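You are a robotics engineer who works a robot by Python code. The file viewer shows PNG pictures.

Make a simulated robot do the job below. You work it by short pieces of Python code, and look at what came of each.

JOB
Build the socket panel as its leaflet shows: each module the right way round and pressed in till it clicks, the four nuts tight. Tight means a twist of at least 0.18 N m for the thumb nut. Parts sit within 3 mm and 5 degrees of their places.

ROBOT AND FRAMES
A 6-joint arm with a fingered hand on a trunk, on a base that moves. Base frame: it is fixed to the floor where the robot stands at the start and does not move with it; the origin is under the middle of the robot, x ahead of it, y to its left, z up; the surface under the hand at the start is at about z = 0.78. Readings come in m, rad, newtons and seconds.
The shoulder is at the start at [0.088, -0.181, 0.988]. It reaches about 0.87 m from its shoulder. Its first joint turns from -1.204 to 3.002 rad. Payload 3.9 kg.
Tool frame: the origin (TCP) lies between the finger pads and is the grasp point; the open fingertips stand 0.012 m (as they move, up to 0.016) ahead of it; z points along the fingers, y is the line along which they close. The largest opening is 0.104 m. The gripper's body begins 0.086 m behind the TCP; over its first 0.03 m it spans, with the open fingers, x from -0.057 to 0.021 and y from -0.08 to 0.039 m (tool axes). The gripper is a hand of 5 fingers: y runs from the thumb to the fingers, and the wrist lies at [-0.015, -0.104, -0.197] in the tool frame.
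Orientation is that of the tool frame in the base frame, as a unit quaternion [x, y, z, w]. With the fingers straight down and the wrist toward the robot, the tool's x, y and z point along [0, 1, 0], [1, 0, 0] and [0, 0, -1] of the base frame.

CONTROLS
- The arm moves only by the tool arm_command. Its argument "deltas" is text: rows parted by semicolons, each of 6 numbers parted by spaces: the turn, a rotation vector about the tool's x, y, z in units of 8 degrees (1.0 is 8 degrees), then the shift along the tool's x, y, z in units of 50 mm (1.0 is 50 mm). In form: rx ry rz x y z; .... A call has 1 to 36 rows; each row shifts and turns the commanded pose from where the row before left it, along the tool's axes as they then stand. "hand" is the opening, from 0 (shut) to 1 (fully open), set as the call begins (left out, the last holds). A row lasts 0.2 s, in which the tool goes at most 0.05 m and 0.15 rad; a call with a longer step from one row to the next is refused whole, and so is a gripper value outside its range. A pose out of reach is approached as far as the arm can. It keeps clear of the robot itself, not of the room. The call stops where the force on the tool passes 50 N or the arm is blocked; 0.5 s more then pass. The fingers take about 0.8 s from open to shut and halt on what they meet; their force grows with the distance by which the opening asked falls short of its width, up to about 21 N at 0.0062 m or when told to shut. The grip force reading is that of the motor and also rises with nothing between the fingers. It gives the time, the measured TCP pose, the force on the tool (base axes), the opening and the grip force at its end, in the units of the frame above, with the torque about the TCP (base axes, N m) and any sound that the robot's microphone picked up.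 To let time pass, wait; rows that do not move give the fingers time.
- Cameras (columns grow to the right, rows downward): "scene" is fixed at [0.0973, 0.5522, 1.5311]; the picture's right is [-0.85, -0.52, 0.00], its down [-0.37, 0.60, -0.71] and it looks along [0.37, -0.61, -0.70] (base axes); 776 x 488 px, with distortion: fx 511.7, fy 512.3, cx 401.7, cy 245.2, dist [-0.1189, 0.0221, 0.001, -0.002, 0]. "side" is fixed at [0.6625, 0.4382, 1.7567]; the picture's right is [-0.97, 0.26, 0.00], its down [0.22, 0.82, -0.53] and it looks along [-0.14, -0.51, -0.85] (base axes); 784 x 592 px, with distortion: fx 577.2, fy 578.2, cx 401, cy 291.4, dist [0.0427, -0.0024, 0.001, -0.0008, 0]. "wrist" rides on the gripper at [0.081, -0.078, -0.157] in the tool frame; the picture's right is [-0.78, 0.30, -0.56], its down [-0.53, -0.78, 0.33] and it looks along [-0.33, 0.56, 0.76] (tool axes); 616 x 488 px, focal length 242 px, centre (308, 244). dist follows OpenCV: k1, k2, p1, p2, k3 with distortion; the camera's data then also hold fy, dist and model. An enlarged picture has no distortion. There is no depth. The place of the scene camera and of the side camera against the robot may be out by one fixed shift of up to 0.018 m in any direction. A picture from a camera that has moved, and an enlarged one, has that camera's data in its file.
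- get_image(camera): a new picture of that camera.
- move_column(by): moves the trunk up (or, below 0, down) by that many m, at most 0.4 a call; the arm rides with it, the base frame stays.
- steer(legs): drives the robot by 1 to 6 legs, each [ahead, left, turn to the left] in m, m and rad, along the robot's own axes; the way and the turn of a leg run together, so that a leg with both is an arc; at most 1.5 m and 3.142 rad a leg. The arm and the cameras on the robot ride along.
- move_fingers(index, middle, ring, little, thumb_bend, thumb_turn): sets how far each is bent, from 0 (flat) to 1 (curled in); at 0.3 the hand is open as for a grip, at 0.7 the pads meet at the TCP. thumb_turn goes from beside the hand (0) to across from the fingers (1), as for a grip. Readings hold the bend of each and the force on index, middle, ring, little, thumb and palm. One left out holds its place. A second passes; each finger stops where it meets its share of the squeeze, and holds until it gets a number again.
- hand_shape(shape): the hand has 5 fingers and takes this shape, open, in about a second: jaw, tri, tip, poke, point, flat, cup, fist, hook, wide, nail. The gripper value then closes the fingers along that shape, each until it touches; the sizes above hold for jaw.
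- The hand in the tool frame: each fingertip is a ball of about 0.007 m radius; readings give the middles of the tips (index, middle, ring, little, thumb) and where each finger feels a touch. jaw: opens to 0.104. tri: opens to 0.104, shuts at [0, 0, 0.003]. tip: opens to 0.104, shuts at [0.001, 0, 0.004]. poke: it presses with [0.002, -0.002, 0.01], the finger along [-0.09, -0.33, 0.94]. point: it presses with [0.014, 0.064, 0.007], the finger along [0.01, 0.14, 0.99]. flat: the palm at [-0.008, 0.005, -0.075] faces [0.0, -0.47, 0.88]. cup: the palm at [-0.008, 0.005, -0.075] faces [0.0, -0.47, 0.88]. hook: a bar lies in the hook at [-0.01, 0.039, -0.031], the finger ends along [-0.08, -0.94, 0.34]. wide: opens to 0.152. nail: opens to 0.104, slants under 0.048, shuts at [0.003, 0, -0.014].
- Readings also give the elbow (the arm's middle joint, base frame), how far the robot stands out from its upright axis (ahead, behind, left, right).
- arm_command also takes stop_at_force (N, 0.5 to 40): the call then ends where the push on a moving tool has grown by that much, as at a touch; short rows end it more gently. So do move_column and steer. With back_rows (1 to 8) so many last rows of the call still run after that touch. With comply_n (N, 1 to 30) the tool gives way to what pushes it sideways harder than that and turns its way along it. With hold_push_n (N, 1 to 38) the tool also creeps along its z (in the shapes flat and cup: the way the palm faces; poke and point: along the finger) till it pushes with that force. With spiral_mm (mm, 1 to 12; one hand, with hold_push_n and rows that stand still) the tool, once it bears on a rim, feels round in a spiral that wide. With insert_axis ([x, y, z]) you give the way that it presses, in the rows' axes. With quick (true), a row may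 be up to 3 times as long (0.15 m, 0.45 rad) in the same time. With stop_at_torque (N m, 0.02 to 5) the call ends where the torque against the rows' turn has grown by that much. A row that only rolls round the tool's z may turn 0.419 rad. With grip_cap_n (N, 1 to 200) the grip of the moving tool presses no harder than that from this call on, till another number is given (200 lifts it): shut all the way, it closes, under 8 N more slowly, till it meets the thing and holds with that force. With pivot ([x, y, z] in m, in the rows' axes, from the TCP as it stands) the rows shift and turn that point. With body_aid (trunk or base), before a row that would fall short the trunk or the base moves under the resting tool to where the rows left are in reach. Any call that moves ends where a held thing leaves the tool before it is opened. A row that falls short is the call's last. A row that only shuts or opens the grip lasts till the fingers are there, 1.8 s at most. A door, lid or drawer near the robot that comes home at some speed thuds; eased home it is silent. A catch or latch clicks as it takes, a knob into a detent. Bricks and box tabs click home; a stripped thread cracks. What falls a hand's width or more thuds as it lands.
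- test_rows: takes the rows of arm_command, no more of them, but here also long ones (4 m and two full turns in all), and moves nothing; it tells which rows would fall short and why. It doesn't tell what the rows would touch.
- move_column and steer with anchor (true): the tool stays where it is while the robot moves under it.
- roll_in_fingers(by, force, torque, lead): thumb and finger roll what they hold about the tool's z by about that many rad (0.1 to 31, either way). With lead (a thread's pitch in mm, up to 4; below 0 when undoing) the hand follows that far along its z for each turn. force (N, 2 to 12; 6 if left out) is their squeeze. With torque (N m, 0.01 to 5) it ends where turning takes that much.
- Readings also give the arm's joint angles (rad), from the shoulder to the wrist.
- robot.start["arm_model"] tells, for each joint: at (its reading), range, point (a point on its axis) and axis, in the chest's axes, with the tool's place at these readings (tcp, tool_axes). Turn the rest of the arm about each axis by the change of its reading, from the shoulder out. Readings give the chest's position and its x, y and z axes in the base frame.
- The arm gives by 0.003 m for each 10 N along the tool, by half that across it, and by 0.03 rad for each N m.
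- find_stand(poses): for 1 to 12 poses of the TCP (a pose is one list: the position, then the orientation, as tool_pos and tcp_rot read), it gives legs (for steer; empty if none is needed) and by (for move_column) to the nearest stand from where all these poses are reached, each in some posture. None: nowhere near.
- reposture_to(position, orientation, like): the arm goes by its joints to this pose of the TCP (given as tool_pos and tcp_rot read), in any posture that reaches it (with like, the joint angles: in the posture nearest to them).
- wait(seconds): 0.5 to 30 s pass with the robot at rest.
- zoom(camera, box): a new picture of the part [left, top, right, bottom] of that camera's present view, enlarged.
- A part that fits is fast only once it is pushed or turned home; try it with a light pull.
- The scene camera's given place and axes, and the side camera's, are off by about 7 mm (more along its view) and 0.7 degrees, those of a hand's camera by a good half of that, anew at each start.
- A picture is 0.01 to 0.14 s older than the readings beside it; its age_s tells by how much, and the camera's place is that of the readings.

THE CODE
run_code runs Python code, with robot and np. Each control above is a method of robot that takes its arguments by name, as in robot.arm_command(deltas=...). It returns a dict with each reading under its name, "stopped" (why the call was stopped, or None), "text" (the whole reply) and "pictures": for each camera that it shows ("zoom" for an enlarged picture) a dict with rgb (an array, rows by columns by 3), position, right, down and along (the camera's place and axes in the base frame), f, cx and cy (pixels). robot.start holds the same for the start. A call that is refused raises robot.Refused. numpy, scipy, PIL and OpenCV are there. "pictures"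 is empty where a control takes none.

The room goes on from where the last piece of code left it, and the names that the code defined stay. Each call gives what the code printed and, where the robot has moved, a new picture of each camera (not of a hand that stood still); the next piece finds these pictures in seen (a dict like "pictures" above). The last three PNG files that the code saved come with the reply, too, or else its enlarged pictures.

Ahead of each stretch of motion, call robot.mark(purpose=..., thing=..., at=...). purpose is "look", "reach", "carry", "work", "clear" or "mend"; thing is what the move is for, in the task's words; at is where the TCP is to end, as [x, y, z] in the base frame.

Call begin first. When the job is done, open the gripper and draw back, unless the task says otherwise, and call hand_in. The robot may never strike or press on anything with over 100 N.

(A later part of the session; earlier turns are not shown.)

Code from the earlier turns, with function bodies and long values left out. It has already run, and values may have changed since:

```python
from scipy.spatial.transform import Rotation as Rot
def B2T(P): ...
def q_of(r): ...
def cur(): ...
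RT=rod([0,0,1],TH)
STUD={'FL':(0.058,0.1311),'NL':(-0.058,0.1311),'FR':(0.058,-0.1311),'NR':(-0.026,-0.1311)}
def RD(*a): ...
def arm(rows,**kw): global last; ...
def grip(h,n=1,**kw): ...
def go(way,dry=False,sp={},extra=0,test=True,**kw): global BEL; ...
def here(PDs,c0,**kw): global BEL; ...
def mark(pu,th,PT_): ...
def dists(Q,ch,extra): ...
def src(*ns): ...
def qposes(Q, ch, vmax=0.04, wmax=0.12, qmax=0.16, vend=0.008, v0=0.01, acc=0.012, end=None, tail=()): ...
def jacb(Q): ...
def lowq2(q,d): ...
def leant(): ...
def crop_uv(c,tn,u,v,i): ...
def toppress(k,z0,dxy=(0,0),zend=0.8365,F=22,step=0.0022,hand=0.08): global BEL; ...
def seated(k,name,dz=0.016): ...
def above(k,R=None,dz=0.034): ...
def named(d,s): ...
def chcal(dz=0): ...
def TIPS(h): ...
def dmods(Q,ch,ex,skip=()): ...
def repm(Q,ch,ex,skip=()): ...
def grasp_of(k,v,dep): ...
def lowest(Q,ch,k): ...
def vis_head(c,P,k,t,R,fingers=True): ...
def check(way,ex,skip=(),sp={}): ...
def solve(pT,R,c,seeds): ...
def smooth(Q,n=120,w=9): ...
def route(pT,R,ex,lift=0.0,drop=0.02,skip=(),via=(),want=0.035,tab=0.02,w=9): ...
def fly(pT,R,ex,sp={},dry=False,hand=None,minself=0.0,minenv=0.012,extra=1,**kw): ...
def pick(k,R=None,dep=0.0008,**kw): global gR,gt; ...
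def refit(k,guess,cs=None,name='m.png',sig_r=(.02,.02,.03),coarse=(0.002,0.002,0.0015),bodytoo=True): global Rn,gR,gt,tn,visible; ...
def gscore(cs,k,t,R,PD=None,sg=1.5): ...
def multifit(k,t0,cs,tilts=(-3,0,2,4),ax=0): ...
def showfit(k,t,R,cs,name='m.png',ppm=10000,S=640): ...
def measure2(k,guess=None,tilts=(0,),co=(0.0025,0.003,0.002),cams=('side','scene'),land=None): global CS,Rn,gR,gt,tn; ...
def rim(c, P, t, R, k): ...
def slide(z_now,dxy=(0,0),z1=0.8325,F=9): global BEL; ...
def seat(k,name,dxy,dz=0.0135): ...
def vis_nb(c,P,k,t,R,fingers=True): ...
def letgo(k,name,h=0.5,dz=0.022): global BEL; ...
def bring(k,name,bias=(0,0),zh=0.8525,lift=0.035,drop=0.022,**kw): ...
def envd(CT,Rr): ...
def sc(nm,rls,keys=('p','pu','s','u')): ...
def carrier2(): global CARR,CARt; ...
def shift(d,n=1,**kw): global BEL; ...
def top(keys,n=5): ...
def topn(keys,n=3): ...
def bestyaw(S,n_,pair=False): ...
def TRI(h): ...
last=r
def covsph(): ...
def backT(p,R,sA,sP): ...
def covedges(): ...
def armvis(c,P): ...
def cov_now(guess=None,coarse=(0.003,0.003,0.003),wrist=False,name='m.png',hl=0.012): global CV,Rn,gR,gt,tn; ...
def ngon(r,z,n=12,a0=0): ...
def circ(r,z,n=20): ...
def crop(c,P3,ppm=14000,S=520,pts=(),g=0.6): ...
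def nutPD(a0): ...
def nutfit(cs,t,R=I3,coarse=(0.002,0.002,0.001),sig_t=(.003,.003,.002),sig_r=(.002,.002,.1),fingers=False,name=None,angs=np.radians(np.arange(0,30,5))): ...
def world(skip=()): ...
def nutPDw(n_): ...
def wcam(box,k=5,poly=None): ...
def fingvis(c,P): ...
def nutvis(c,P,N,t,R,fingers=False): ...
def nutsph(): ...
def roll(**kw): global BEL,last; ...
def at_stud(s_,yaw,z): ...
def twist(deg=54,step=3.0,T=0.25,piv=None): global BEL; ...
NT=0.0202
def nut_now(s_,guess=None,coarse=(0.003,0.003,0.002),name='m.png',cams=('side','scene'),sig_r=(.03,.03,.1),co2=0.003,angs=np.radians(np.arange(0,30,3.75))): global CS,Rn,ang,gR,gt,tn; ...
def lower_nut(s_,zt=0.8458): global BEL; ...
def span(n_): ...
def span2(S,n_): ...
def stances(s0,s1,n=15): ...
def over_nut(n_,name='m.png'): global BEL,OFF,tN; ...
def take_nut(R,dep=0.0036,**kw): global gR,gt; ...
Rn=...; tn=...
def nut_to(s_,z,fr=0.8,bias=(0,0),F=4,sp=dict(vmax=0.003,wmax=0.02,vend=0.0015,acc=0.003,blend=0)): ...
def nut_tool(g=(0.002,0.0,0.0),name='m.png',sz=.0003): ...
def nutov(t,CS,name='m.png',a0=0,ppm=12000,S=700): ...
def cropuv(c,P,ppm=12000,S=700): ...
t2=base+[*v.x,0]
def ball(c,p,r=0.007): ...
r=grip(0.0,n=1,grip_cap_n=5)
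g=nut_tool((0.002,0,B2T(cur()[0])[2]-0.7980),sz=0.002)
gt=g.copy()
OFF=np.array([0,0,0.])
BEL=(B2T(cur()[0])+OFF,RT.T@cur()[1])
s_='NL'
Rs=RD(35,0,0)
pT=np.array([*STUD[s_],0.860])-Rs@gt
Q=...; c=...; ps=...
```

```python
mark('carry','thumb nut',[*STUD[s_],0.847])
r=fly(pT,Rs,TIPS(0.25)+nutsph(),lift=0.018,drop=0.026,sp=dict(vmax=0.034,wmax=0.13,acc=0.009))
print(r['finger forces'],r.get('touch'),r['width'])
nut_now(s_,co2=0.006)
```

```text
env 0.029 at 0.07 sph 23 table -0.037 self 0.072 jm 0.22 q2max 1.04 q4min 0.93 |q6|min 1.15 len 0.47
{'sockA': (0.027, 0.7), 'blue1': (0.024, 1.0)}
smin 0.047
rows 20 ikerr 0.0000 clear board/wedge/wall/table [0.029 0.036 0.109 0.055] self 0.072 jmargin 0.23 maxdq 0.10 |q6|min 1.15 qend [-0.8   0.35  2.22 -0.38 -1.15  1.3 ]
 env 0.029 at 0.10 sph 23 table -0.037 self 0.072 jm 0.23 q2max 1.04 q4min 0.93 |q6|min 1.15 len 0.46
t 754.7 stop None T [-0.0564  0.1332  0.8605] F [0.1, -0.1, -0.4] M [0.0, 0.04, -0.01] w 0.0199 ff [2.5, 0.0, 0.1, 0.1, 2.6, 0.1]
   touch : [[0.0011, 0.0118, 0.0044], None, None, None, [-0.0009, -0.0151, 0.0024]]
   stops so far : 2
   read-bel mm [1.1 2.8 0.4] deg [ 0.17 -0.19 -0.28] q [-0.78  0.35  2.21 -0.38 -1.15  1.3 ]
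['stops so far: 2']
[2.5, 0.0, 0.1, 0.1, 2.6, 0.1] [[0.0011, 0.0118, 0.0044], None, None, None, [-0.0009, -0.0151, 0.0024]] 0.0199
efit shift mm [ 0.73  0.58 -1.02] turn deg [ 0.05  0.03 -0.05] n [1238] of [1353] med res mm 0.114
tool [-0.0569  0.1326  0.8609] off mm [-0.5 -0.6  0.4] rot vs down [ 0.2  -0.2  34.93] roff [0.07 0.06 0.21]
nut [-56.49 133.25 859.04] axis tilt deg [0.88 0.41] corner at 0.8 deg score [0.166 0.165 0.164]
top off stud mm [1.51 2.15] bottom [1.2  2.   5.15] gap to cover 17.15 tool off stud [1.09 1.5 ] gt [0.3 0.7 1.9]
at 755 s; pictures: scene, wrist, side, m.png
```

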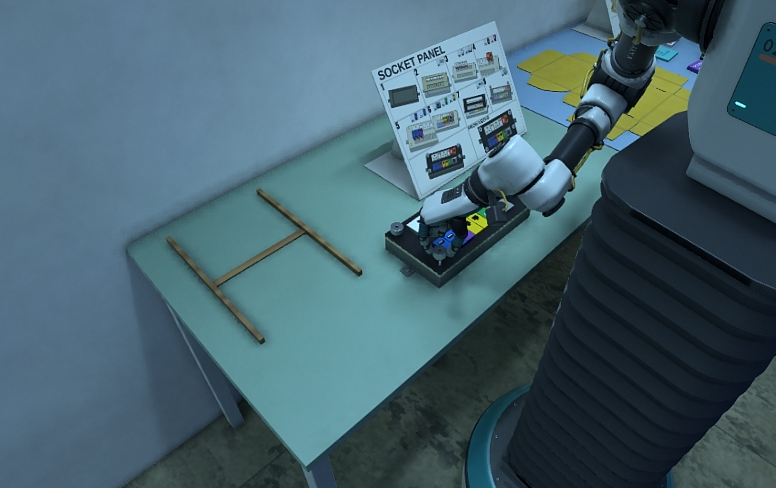

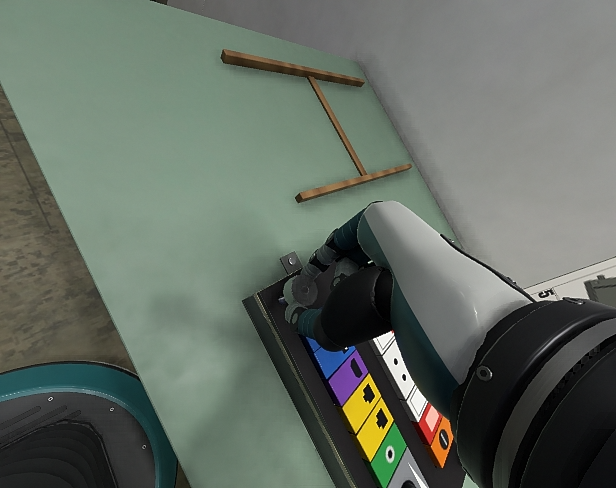

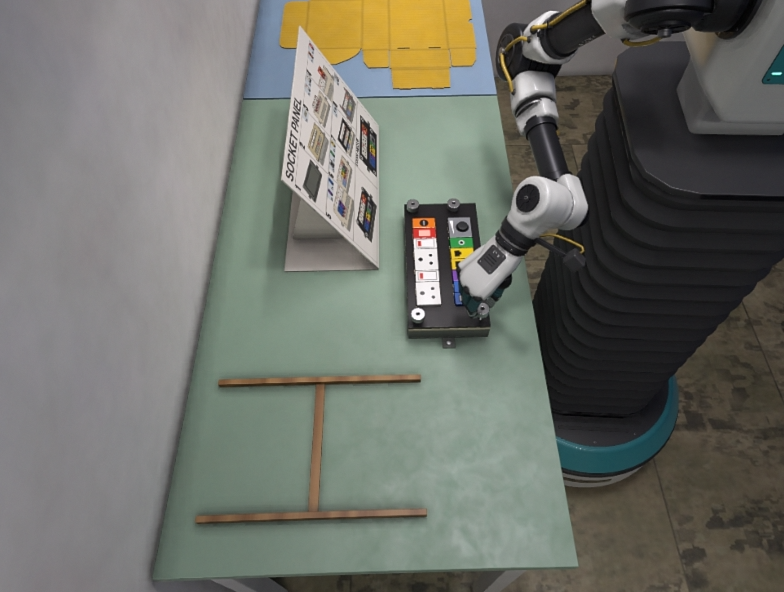

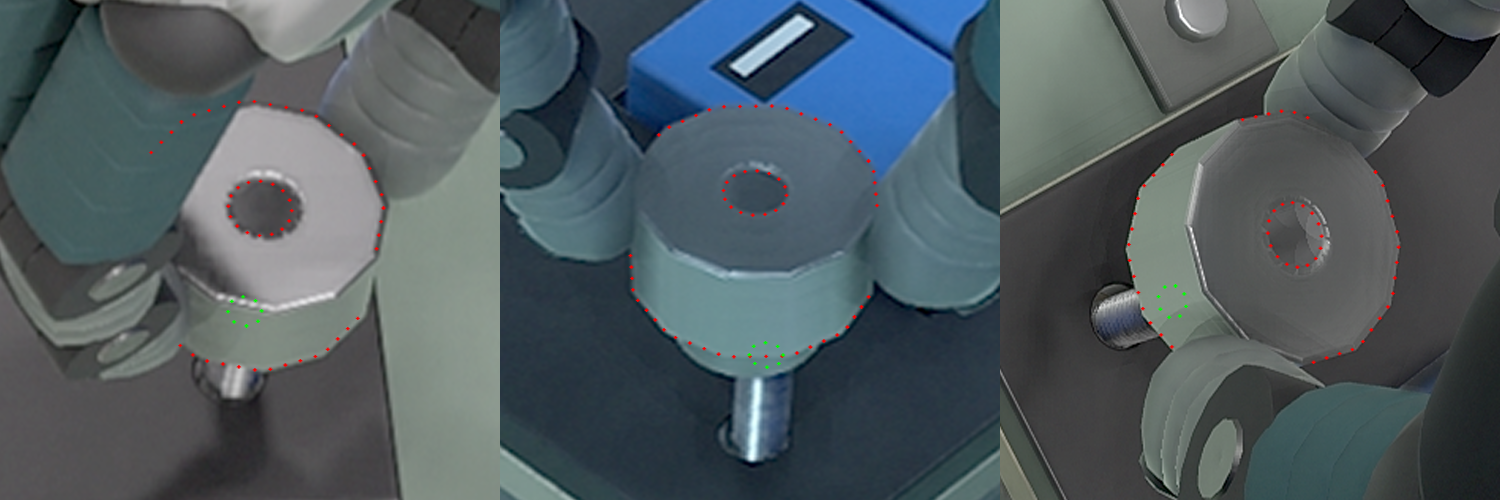

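```python
print(last['fingertips'])
a=Rn[:,2];w=np.cross(a,[0,0,1.])*0.6;dR=Rot.from_rotvec(w).as_matrix();bt=tn-NT*a;tg=np.array([STUD[s_][0]-0.0001,STUD[s_][1]+0.0003,0.8358])
r=go([(tg+dR@(BEL[0]-bt),dR@BEL[1])],sp=dict(vmax=0.003,wmax=0.02,vend=0.0015,acc=0.003,blend=0),stop_at_force=4,extra=1,grip_cap_n=7)
print(r['finger forces'],r.get('touch'),r['width'])
nut_now(s_)
```

```text
[[0.0004, 0.0167, 0.0041], [-0.0081, -0.0045, -0.0543], [-0.025, -0.0052, -0.0617], [-0.0357, -0.0072, -0.0672], [-0.0001, -0.0199, 0.0035]]
rows 2 ikerr 0.0000 clear board/wedge/wall/table [0.201 0.261 0.46  0.1  ] self 0.074 jmargin 0.32 maxdq 0.01 |q6|min 1.12 qend [-0.79  0.35  2.18 -0.4  -1.12  1.31]
t 755.5 stop None T [-0.0572  0.13    0.8583] F [0.1, -0.3, -0.4] M [0.0, 0.0, 0.02] w 0.0199 ff [2.5, 0.0, 0.1, 0.0, 2.6, 0.0]
   touch : [[0.0011, 0.0123, 0.0039], None, None, None, [-0.0015, -0.0136, 0.0026]]
   stops so far : 2
   read-bel mm [ 0.7 -1.5  0.9] deg [ 0.11  0.31 -0.05]
[2.5, 0.0, 0.1, 0.0, 2.6, 0.0] [[0.0011, 0.0123, 0.0039], None, None, None, [-0.0015, -0.0136, 0.0026]] 0.0199
efit shift mm [ 0.4  -0.58  0.99] turn deg [-0.08 -0.01 -0.05] n [1206] of [1322] med res mm 0.114
tool [-0.0577  0.1305  0.8581] off mm [-0.5  0.5 -0.2] rot vs down [ 0.5  -0.64 34.96] roff [ 0.06 -0.1   0.08]
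nut [-57.3  131.17 856.35] axis tilt deg [0.72 0.12] corner at 1.2 deg score [0.166 0.165 0.164]
top off stud mm [0.7  0.07] bottom [0.44 0.03 2.45] gap to cover 14.45 tool off stud [ 0.26 -0.61] gt [0.3 0.7 1.7]
at 756 s; pictures: scene, wrist, side, m.png
```

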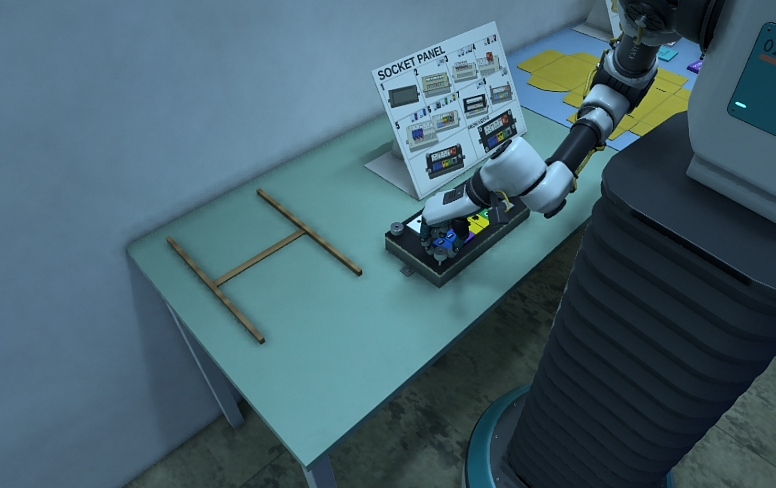

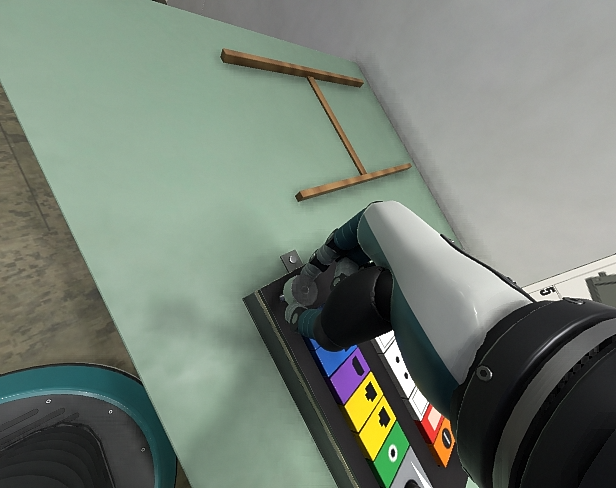

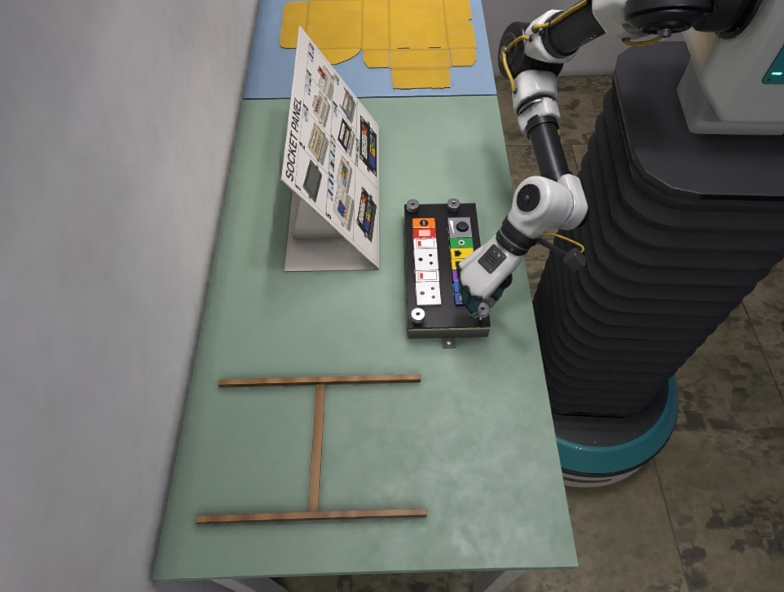

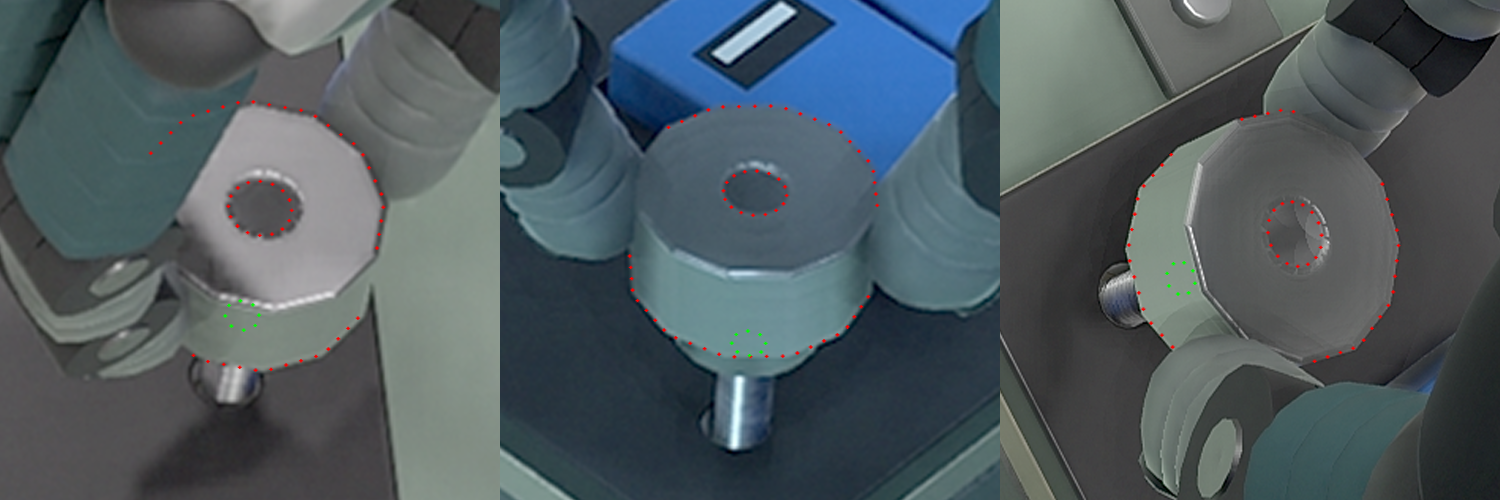

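```python
lower_nut(s_,zt=0.8456)
print(last['finger forces'],last.get('touch'),last['width'])
```

```text
t 757.9 stop None T [-0.0576  0.1294  0.8482] F [-0.1, -0.4, 0.0] M [0.02, -0.02, 0.0] w 0.0232 ff [2.8, 0.0, 0.0, 0.0, 2.8, 0.0]
   touch : [[0.0007, 0.0113, 0.004], None, None, None, [-0.0008, -0.0138, 0.0036]]
   stops so far : 2
['stops so far: 2']
efit shift mm [-0.17 -0.03  0.11] turn deg [-0.07  0.07  0.  ] n [1010] of [1086] med res mm 0.115
tool [-0.0582  0.1301  0.8474] off mm [-0.6  0.6 -0.8] rot vs down [ 0.53 -0.68 34.92] roff [ 0.09 -0.13  0.14]
nut [-58.67 130.41 846.51] axis tilt deg [-2.2  -1.64] corner at 3.7 deg score [0.166 0.165 0.165]
top off stud mm [-0.67 -0.69] bottom [ 0.1  -0.11 -7.37] gap to cover 4.63 tool off stud [-0.24 -1.02] gt [ 0.5 -0.2  0.8]
[2.8, 0.0, 0.0, 0.0, 2.8, 0.0] [[0.0007, 0.0113, 0.004], None, None, None, [-0.0008, -0.0138, 0.0036]] 0.0232
at 758 s; pictures: scene, wrist, side, m.png
```

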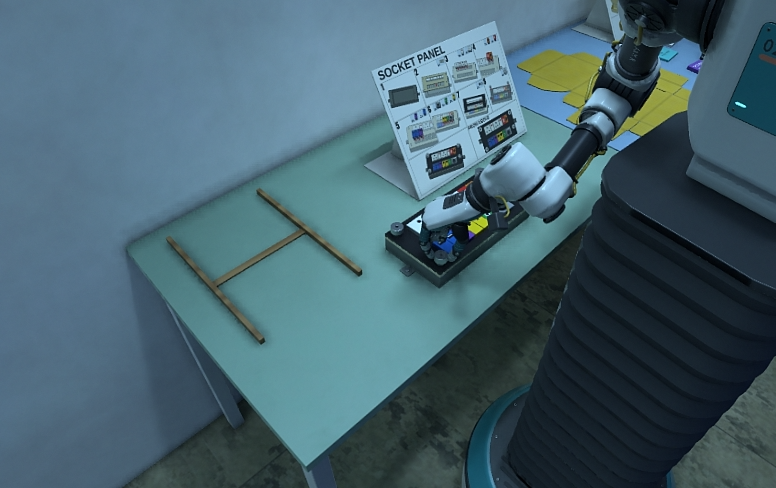

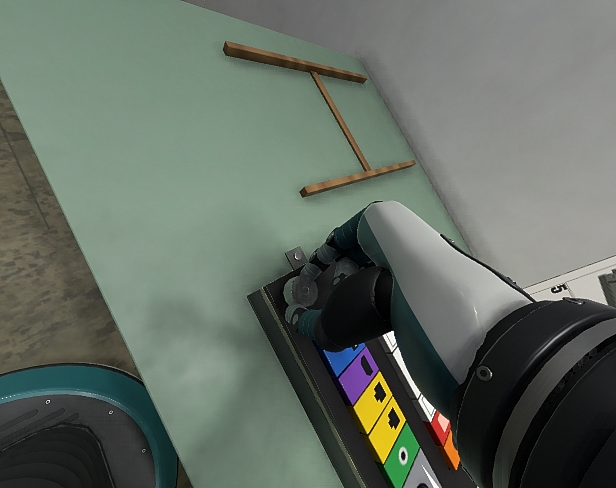

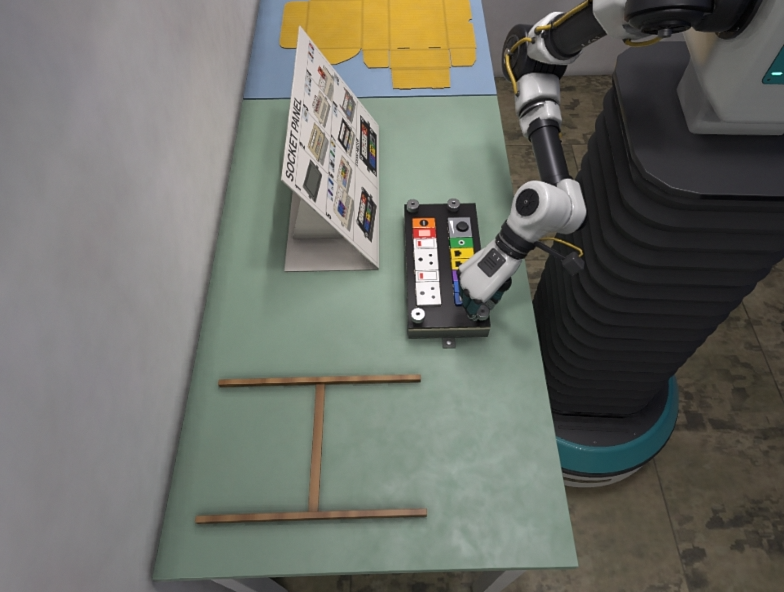

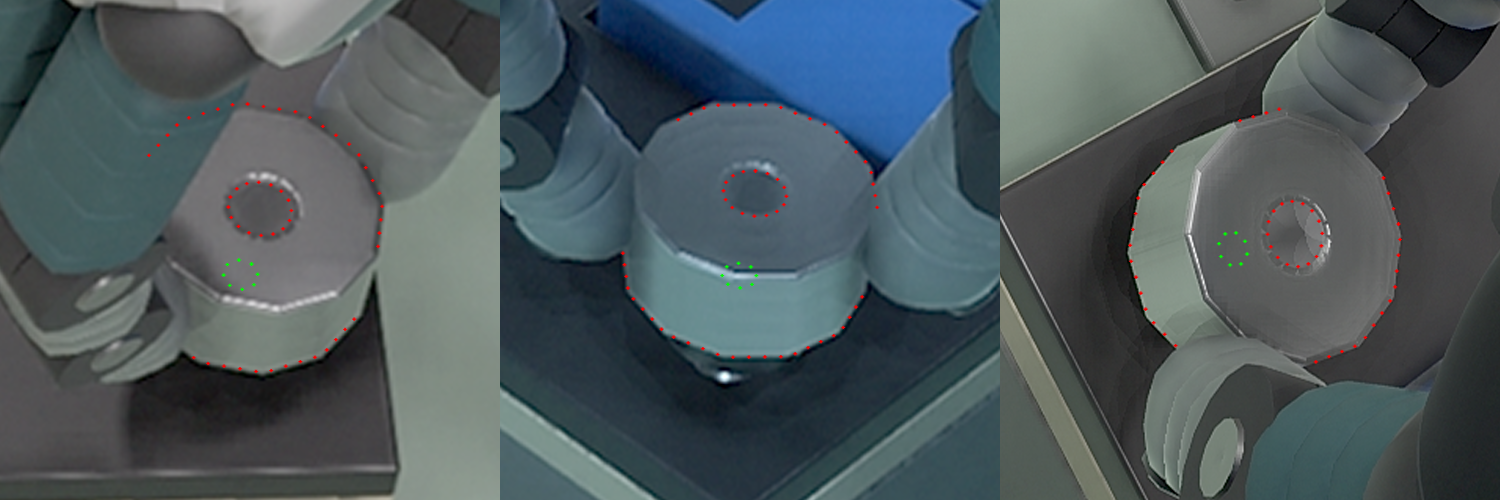

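```python
mark('work','thumb nut',[*STUD[s_],0.842])
shift(np.array([0.0006,0.0003,-0.0013]),n=1,grip_cap_n=200)
nut_now(s_,guess=[*STUD[s_],0.8460],coarse=(0.001,0.001,0.002))
print(last['finger forces'],last.get('touch'),last['width'])
```

```text
t 758.8 stop None T [-0.0581  0.1303  0.8469] F [-0.9, 1.0, 2.4] M [-0.01, -0.05, -0.03] w 0.0198 ff [13.0, 0.0, 0.0, 0.0, 13.3, 0.0]
   touch : [[0.0012, 0.0109, 0.0037], None, None, None, [-0.0013, -0.0133, 0.0027]]
   stops so far : 2
efit shift mm [-0.04 -0.14  0.97] turn deg [-0.08 -0.01  0.09] n [1027] of [1096] med res mm 0.113
tool [-0.0578  0.13    0.8465] off mm [ 0.3 -0.4 -0.4] rot vs down [ 0.54 -0.7  34.88] roff [ 0.11 -0.15  0.1 ]
nut [-57.87 130.93 845.58] axis tilt deg [ 0.3 -0.4] corner at 3.7 deg score [0.168 0.168 0.166]
top off stud mm [ 0.13 -0.17] bottom [ 0.02 -0.03 -8.32] gap to cover 3.68 tool off stud [ 0.2  -1.13] gt [0.8 0.5 0.9]
[13.0, 0.0, 0.0, 0.0, 13.3, 0.0] [[0.0012, 0.0109, 0.0037], None, None, None, [-0.0013, -0.0133, 0.0027]] 0.0198
at 759 s; pictures: scene, wrist, side, m.png
```

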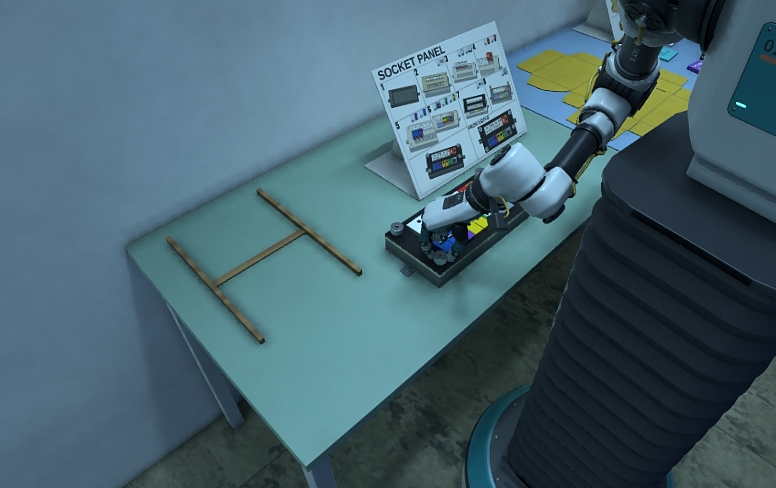

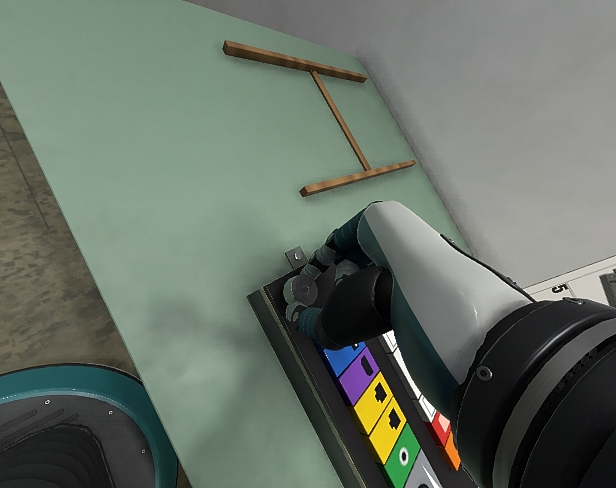

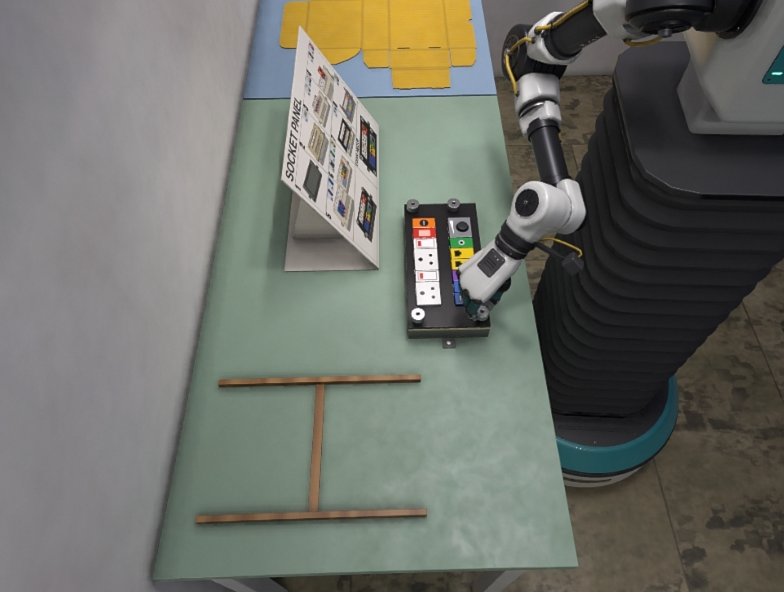

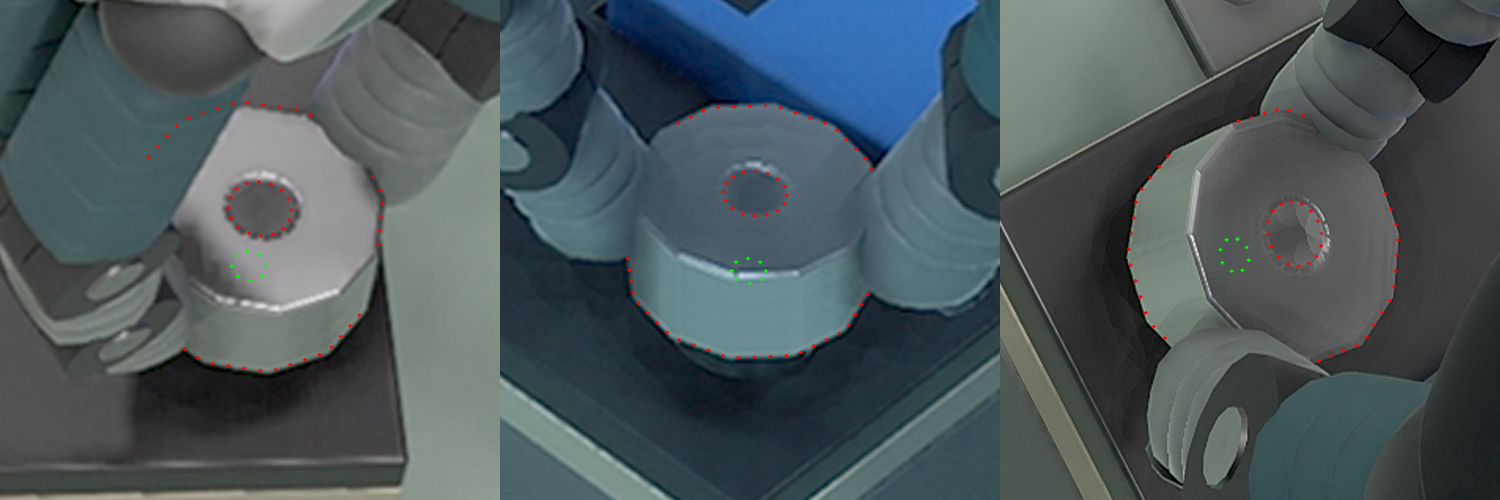

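```python
r=roll(by=24,force=10,torque=0.07,lead=1.15)
nut_now(s_,guess=[*STUD[s_],0.8422],coarse=(0.001,0.001,0.003))
```

```text
t 812.3 stop the twist at the wrist rose to the torque asked for T [-0.057   0.1298  0.8429] F [0.2, -0.6, -0.2] M [0.0, -0.01, 0.03] w 0.0288 ff [0.0, 0.0, 0.1, 0.0, 0.0, 0.0]
['fingertips: [[0.0002, 0.0196, 0.0041], [-0.0081, -0.0029, -0.0512], [-0.0252, -0.0062, -0.0586], [-0.0363, -0.0069, -0.0634], [0.0009, -0.0221, 0.0027]]', 'joint angles: [-0.778, 0.318, 0.0, 2.138, -0.422, -1.082, 1.306]', 'stops so far: 2', 'fingers rolled: 21.153', 'strokes: 27', 'stopped: the twist at the wrist rose to the torque asked for']
efit shift mm [-0.25  0.36  0.79] turn deg [-0.02  0.1   0.02] n [934] of [1023] med res mm 0.110
tool [-0.0571  0.1303  0.8425] off mm [-0.1  0.5 -0.4] rot vs down [ 0.47 -0.68 34.9 ] roff [ 0.04 -0.15  0.12]
nut [-57.67 130.89 841.3 ] axis tilt deg [0.81 0.21] corner at 12.0 deg score [0.169 0.169 0.168]
top off stud mm [ 0.33 -0.21] bottom [  0.05  -0.28 -12.6 ] gap to cover -0.60 tool off stud [ 0.9  -0.81] gt [ 0.8 -0.1  1.2]
at 812 s; pictures: scene, wrist, side, m.png
```

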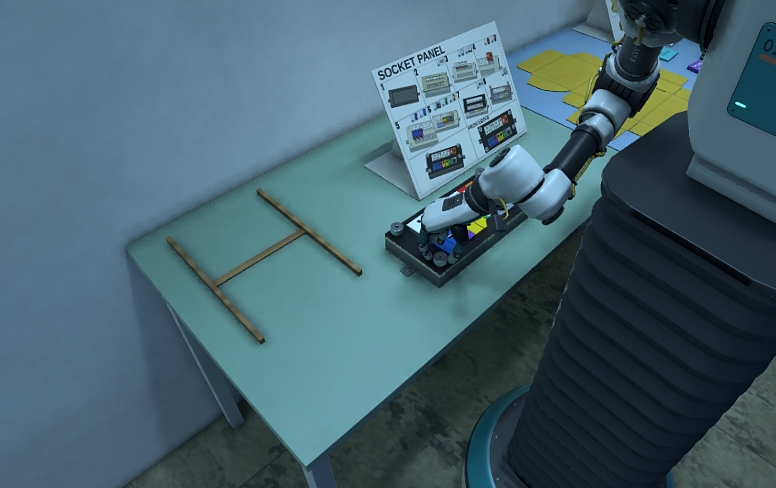

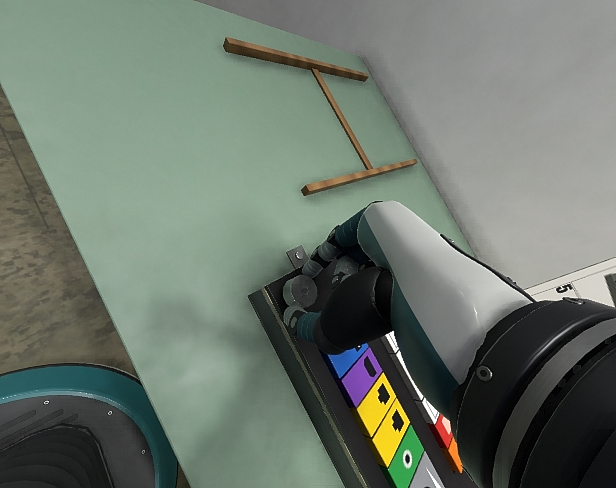

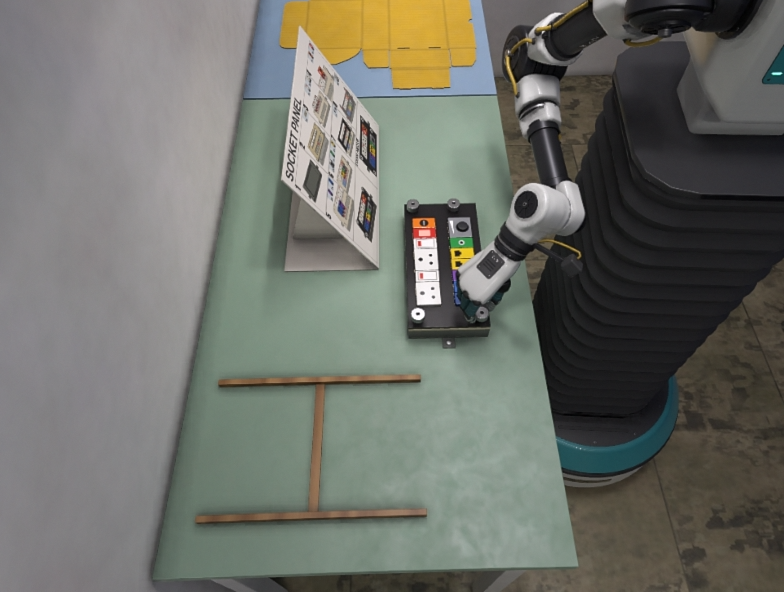

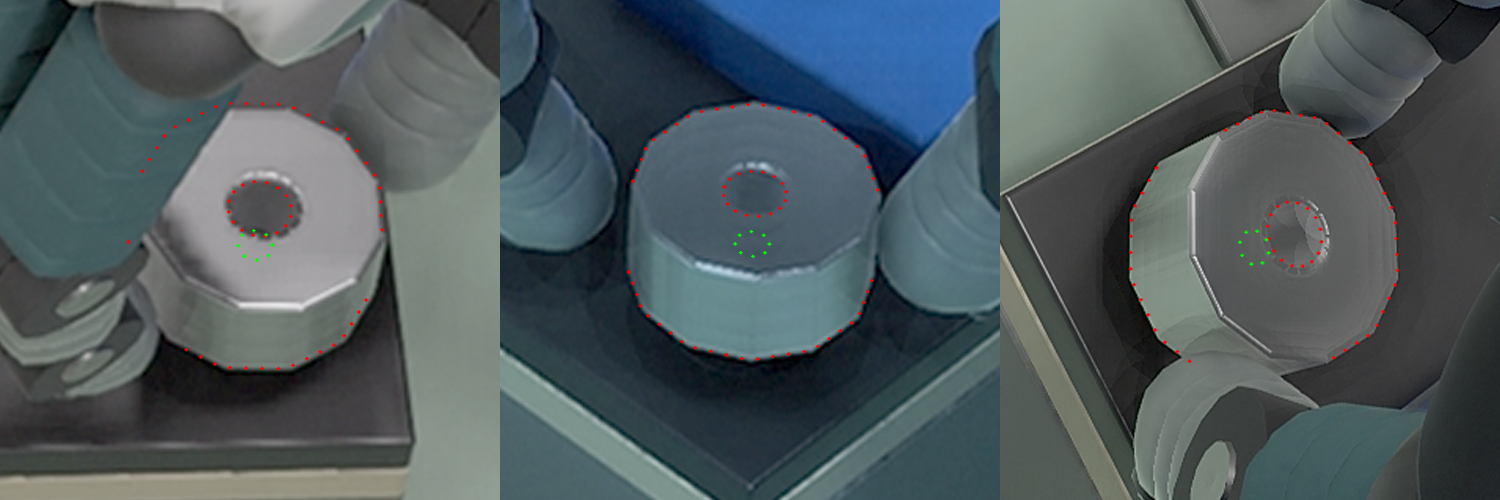

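```python
Q=check([at_stud(s_,y,0.8415) for y in(20,5,-10)],TIPS(0.25))
d=BEL[1].T@np.array([0,0,-0.0008])
r=arm([np.r_[0,0,0,d/0.05],np.zeros(6),np.zeros(6),np.zeros(6)],hand=0.0);BEL=(BEL[0]+[0,0,-0.0008],BEL[1])
print(r['fingertips'],r['finger forces'],r['torque'])
assert min(r['finger forces'][0],r['finger forces'][4])>7
r=twist(deg=45,piv=[0.0010,0.0002,0.0])
print(r['text'])
```

```text
env 0.190 at 0.34 sph 35 table -0.006 self 0.018 jm 0.36 q2max 0.32 q4min 2.04 |q6|min 1.08 len 0.00
{'blue1': (0.015, 0.0), 'blue2': (0.036, 0.0)}
smin 0.086 det -1.88
t 814.1 stop None T [-0.057   0.1303  0.843 ] F [0.0, -1.0, 0.2] M [-0.02, -0.02, 0.03] w 0.0193 ff [9.0, 0.0, 0.1, 0.0, 9.1, 0.0]
   mean force : [0.06, -0.92, 0.34]
   touch : [[0.0003, 0.0113, 0.0041], None, None, None, [0.0005, -0.0143, 0.0033]]
   stops so far : 2
[[0.0002, 0.0159, 0.0045], [-0.0075, -0.0028, -0.0582], [-0.0251, -0.0053, -0.0655], [-0.0362, -0.0066, -0.0689], [-0.0008, -0.018, 0.0027]] [9.0, 0.0, 0.1, 0.0, 9.1, 0.0] [-0.02, -0.02, 0.03]
t 819.2 stop stopped in row 14: the torque grew by the amount asked; the commanded pose is now the measured one T [-0.0581  0.123   0.8396] F [-0.7, -6.8, 2.0] M [-0.02, -0.06, 0.26] w 0.017 ff [18.7, 0.0, 0.0, 0.0, 22.4, 0.0]
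   touch : [[0.0006, 0.011, 0.004], None, None, None, [0.0024, -0.013, 0.0018]]
   stops so far : 2
   stopped in row 14 : the torque grew by the amount asked; the commanded pose is now the measured one
turned deg 38.8 torque z 0.26 tips [[0.0005, 0.0149, 0.003], [-0.001, -0.0166, 0.0026]]
['stops so far: 2', 'stopped in row 14: the torque grew by the amount asked; the commanded pose is now the measured one']
time_s: 819.2
tool_pos: [0.3926, -0.0537, 0.8396]
tcp_rot: [0.807, 0.59, 0.002, 0.003]
wrist_force: [-0.7, -6.8, 2.0]
torque: [-0.02, -0.06, 0.26]
width: 0.017
finger_force: 21.0
shape: tip
bend: [0.64, 1.0, 1.0, 1.0, 0.62, 1.0]
finger forces: [18.7, 0.0, 0.0, 0.0, 22.4, 0.0]
fingertips: [[0.0005, 0.0149, 0.003], [-0.0091, -0.0024, -0.0598], [-0.0248, -0.0047, -0.0656], [-0.0368, -0.0051, -0.0712], [-0.001, -0.0166, 0.0026]]
touch: [[0.0006, 0.011, 0.004], -, -, -, [0.0024, -0.013, 0.0018]]
joint angles: [-0.539, 0.113, 0.0, 2.054, -0.559, -1.559, 1.648]
elbow: [0.1592, -0.3106, 1.0498]
joints allow a turn about the tool's z of: [0.524, -1.745]
trunk travel left (down, up): [-0.449, 0.009]
robot x, y, heading: [-0.011, -0.1177, 1.262]
stands out: [0.284, 0.312, 0.293, 0.406]
chest position: [-0.0174, -0.1498, 1.3469]
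chest axes: [[0.3032, 0.9529, 0.002], [-0.9529, 0.3032, 0.0026], [0.0019, -0.0027, 1.0]]
stops so far: 2
stopped in row 14: the torque grew by the amount asked; the commanded pose is now the measured one
at 819 s; pictures: scene, wrist, side
```

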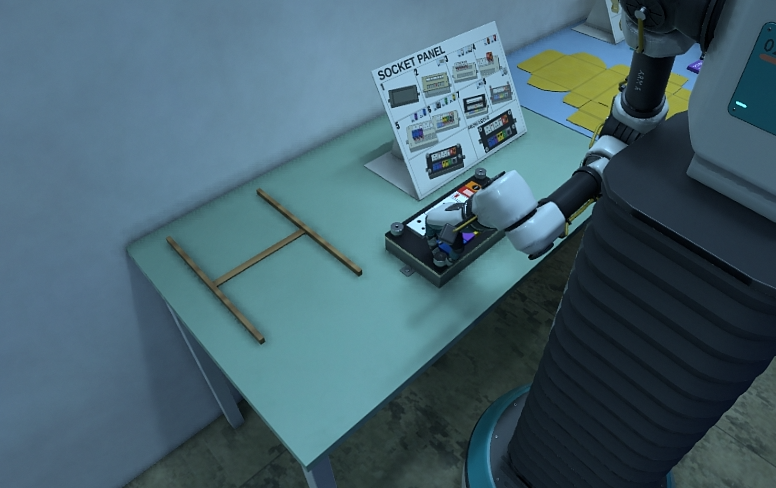

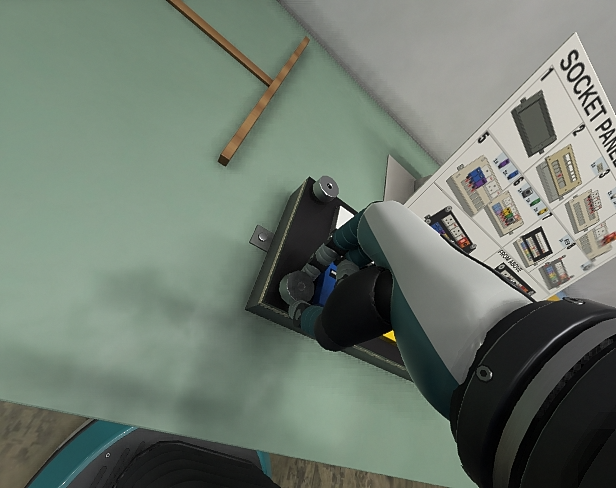

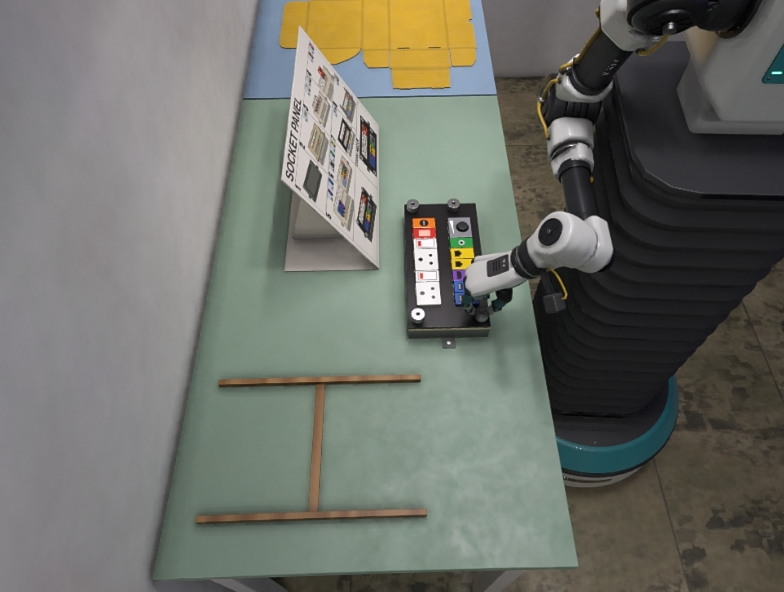

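```python
here(world(),np.r_[STUD[s_],0.83],box=(0,20,460,488),sig_r=(.003,)*3,coarse=(0.008,0.008,0.003),cstep=0.0005)
nut_now(s_,guess=[*STUD[s_],0.8415],coarse=(0.001,0.001,0.002))
F=RT.T@np.array(last['wrist_force']);rr=BEL[0]-tn
print('torque about stud',last['torque'][2]+np.cross(rr,F)[2])
```

```text
efit shift mm [-4.79  3.41  4.69] turn deg [ 0.02  0.3  -0.17] n [118] of [133] med res mm 0.117
tool [-0.0537  0.1214  0.8358] off mm [ 4.4 -1.7 -3.8] rot vs down [-0.02 -0.78 -3.77] roff [ 0.   -0.37  0.2 ]
efit shift mm [-1.66  2.1   1.02] turn deg [-0.1  -0.03 -0.01] n [107] of [133] med res mm 0.085
tool [-0.0568  0.1227  0.8394] off mm [ 1.3 -0.4 -0.2] rot vs down [ 0.09 -0.45 -3.93] roff [ 0.12 -0.05  0.04]
nut [-58.   131.42 841.82] axis tilt deg [0.79 0.77] corner at 15.9 deg score [0.139 0.138 0.137]
top off stud mm [-0.    0.32] bottom [ -0.28   0.04 -12.07] gap to cover -0.07 tool off stud [ 1.22 -8.43] gt [ 8.6 -1.8 -2.4]
torque about stud 0.2598560139654953
at 819 s; pictures: m.png
```

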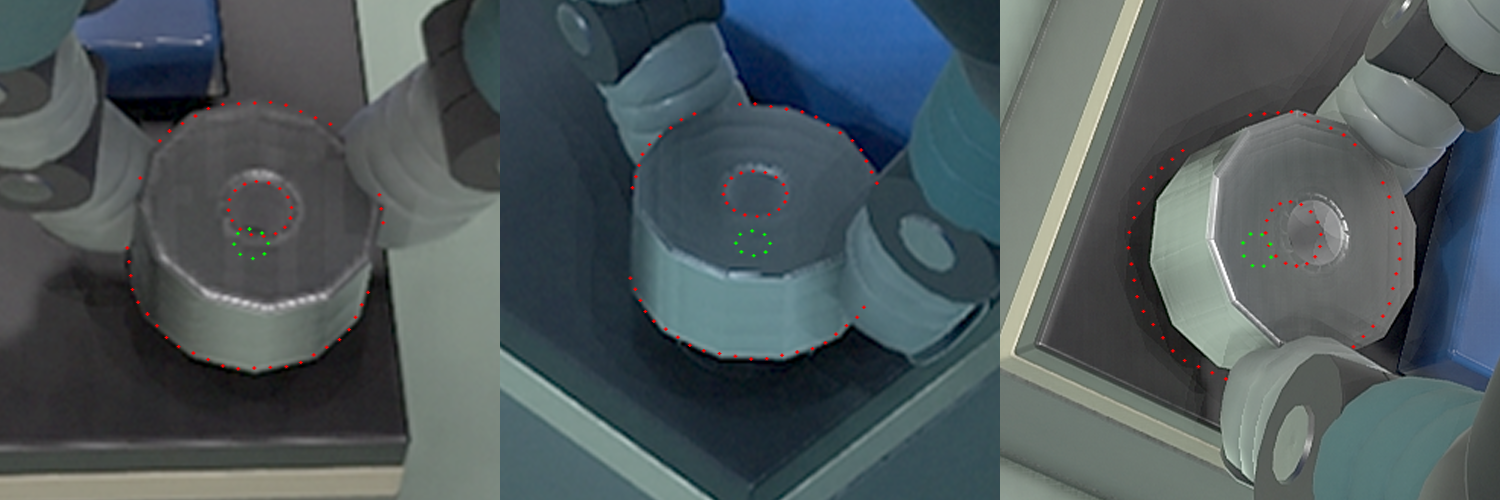

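```python
BEL=(B2T(cur()[0]),RT.T@cur()[1]);OFF=np.zeros(3)
c=chcal();qa=q_of(last)
for pe,yaw in(((-0.10,0.13,0.97),35),((-0.09,0.16,0.97),30),((-0.07,0.18,0.97),25),((-0.11,0.18,0.96),40),((-0.06,0.20,0.98),20)):
    try:
        q=solve(np.array(pe),RD(yaw,0,0),c,[qa]);print(pe,yaw,q.round(2))
        Q=check([(BEL[0]+[0,0,0.035],BEL[1]),(np.array(pe),RD(yaw,0,0))],TIPS(1.0))
    except Exception as e: print(pe,e)
```

```text
(-0.1, 0.13, 0.97) no ik
(-0.09, 0.16, 0.97) no ik
(-0.07, 0.18, 0.97) 25 [-0.44  0.24  2.45 -0.38 -1.73  1.09]
 env 0.173 at 0.00 sph 43 table -0.007 self 0.018 jm 0.06 q2max 0.24 q4min 2.05 |q6|min 1.56 len 0.15
{'sockA': (0.011, 0.0), 'blue1': (0.014, 0.0), 'blue2': (0.035, 0.0)}
smin 0.049 det -1.15
(-0.11, 0.18, 0.96) 40 [-0.5   0.04  2.48 -0.43 -1.52  0.75]
 env 0.173 at 0.00 sph 43 table -0.007 self -0.007 jm 0.03 q2max 0.13 q4min 2.05 |q6|min 1.51 len 0.15
{'sockA': (0.011, 0.0), 'blue1': (0.014, 0.0), 'blue2': (0.035, 0.0)}
smin 0.055 det -1.15
(-0.06, 0.2, 0.98) 20 [-0.32  0.25  2.4  -0.38 -1.83  1.11]
 env 0.173 at 0.00 sph 43 table -0.007 self 0.018 jm 0.12 q2max 0.25 q4min 2.05 |q6|min 1.56 len 0.16
{'sockA': (0.011, 0.0), 'blue1': (0.014, 0.0), 'blue2': (0.035, 0.0)}
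smin 0.052 det -1.32
at 819 s; pictures: none, as the robot has not moved
```

```python
pe=np.array([-0.035,0.215,0.965]);Re=RD(18,0,0)
Q=check([(BEL[0]+[0,0,0.035],BEL[1]),(pe,Re)],TIPS(1.0));print(Q[-1].round(2))
assert dists(Q,c,TIPS(1.0))[2][3:].min()>0.015
mark('clear','thumb nut',pe)
d=BEL[1].T@[0,0,1]/0.05
r=arm([np.zeros(6)]+[np.r_[0,0,0,d*x] for x in(0.002,0.006,0.011,0.011)],hand=0.40);BEL=(BEL[0]+[0,0,0.030],BEL[1]);leant()
assert r['stopped'] is None
r=go([(BEL[0]+[0,0.003,0.015],BEL[1]),(pe,Re)],hand=1.0,sp=dict(vmax=0.03,wmax=0.1),extra=1);leant()
print(r['text'])
```

```text
env 0.173 at 0.00 sph 43 table -0.007 self 0.018 jm 0.20 q2max 0.38 q4min 2.05 |q6|min 1.56 len 0.16
{'sockA': (0.011, 0.0), 'blue1': (0.014, 0.0), 'blue2': (0.035, 0.0)}
smin 0.054 det -1.5
[-0.31  0.38  2.31 -0.27 -1.81  1.25]
t 821.9 stop None T [-0.0588  0.1267  0.8723] F [0.5, -0.6, 0.2] M [-0.01, 0.01, 0.0] w 0.0418 ff [0.1, 0.0, 0.0, 0.1, 0.0, 0.0]
   stops so far : 2
['stops so far: 2']
rows 7 ikerr 0.0000 clear board/wedge/wall/table [0.212 0.261 0.444 0.125] self 0.032 jmargin 0.21 maxdq 0.08 |q6|min 1.67 qend [-0.33  0.39  2.31 -0.26 -1.79  1.27]
t 824.4 stop None T [-0.0356  0.2181  0.9663] F [0.0, 0.2, -0.8] M [-0.02, 0.02, -0.01] w 0.0933 ff [0.1, 0.1, 0.0, 0.0, 0.0, 0.0]
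   stops so far : 2
   read-bel mm [-0.6  3.1  1.3] deg [ 0.2  -0.11 -0.34]
['stops so far: 2']
time_s: 824.4
tool_pos: [0.4369, 0.0333, 0.9663]
tcp_rot: [0.682, 0.731, 0.002, 0.0]
wrist_force: [0.0, 0.2, -0.8]
torque: [-0.02, 0.02, -0.01]
width: 0.0933
finger_force: 0.1
shape: tip
bend: [0.31, 0.93, 0.95, 0.96, 0.34, 0.98]
finger forces: [0.1, 0.1, 0.0, 0.0, 0.0, 0.0]
fingertips: [[-0.0003, 0.0575, 0.0017], [-0.0094, -0.0037, -0.0469], [-0.0255, -0.0071, -0.0549], [-0.0356, -0.0081, -0.0627], [0.0006, -0.0597, 0.0015]]
joint angles: [-0.314, 0.365, 0.0, 2.313, -0.291, -1.803, 1.248]
elbow: [0.2564, -0.2646, 1.0435]
joints allow a turn about the tool's z of: [0.349, -0.349]
trunk travel left (down, up): [-0.449, 0.009]
robot x, y, heading: [-0.011, -0.1178, 1.26]
stands out: [0.315, 0.312, 0.293, 0.445]
chest position: [-0.016, -0.1473, 1.3442]
chest axes: [[0.3033, 0.9529, 0.0001], [-0.9529, 0.3033, 0.0028], [0.0026, -0.001, 1.0]]
stops so far: 2
at 824 s; pictures: scene, wrist, side
```

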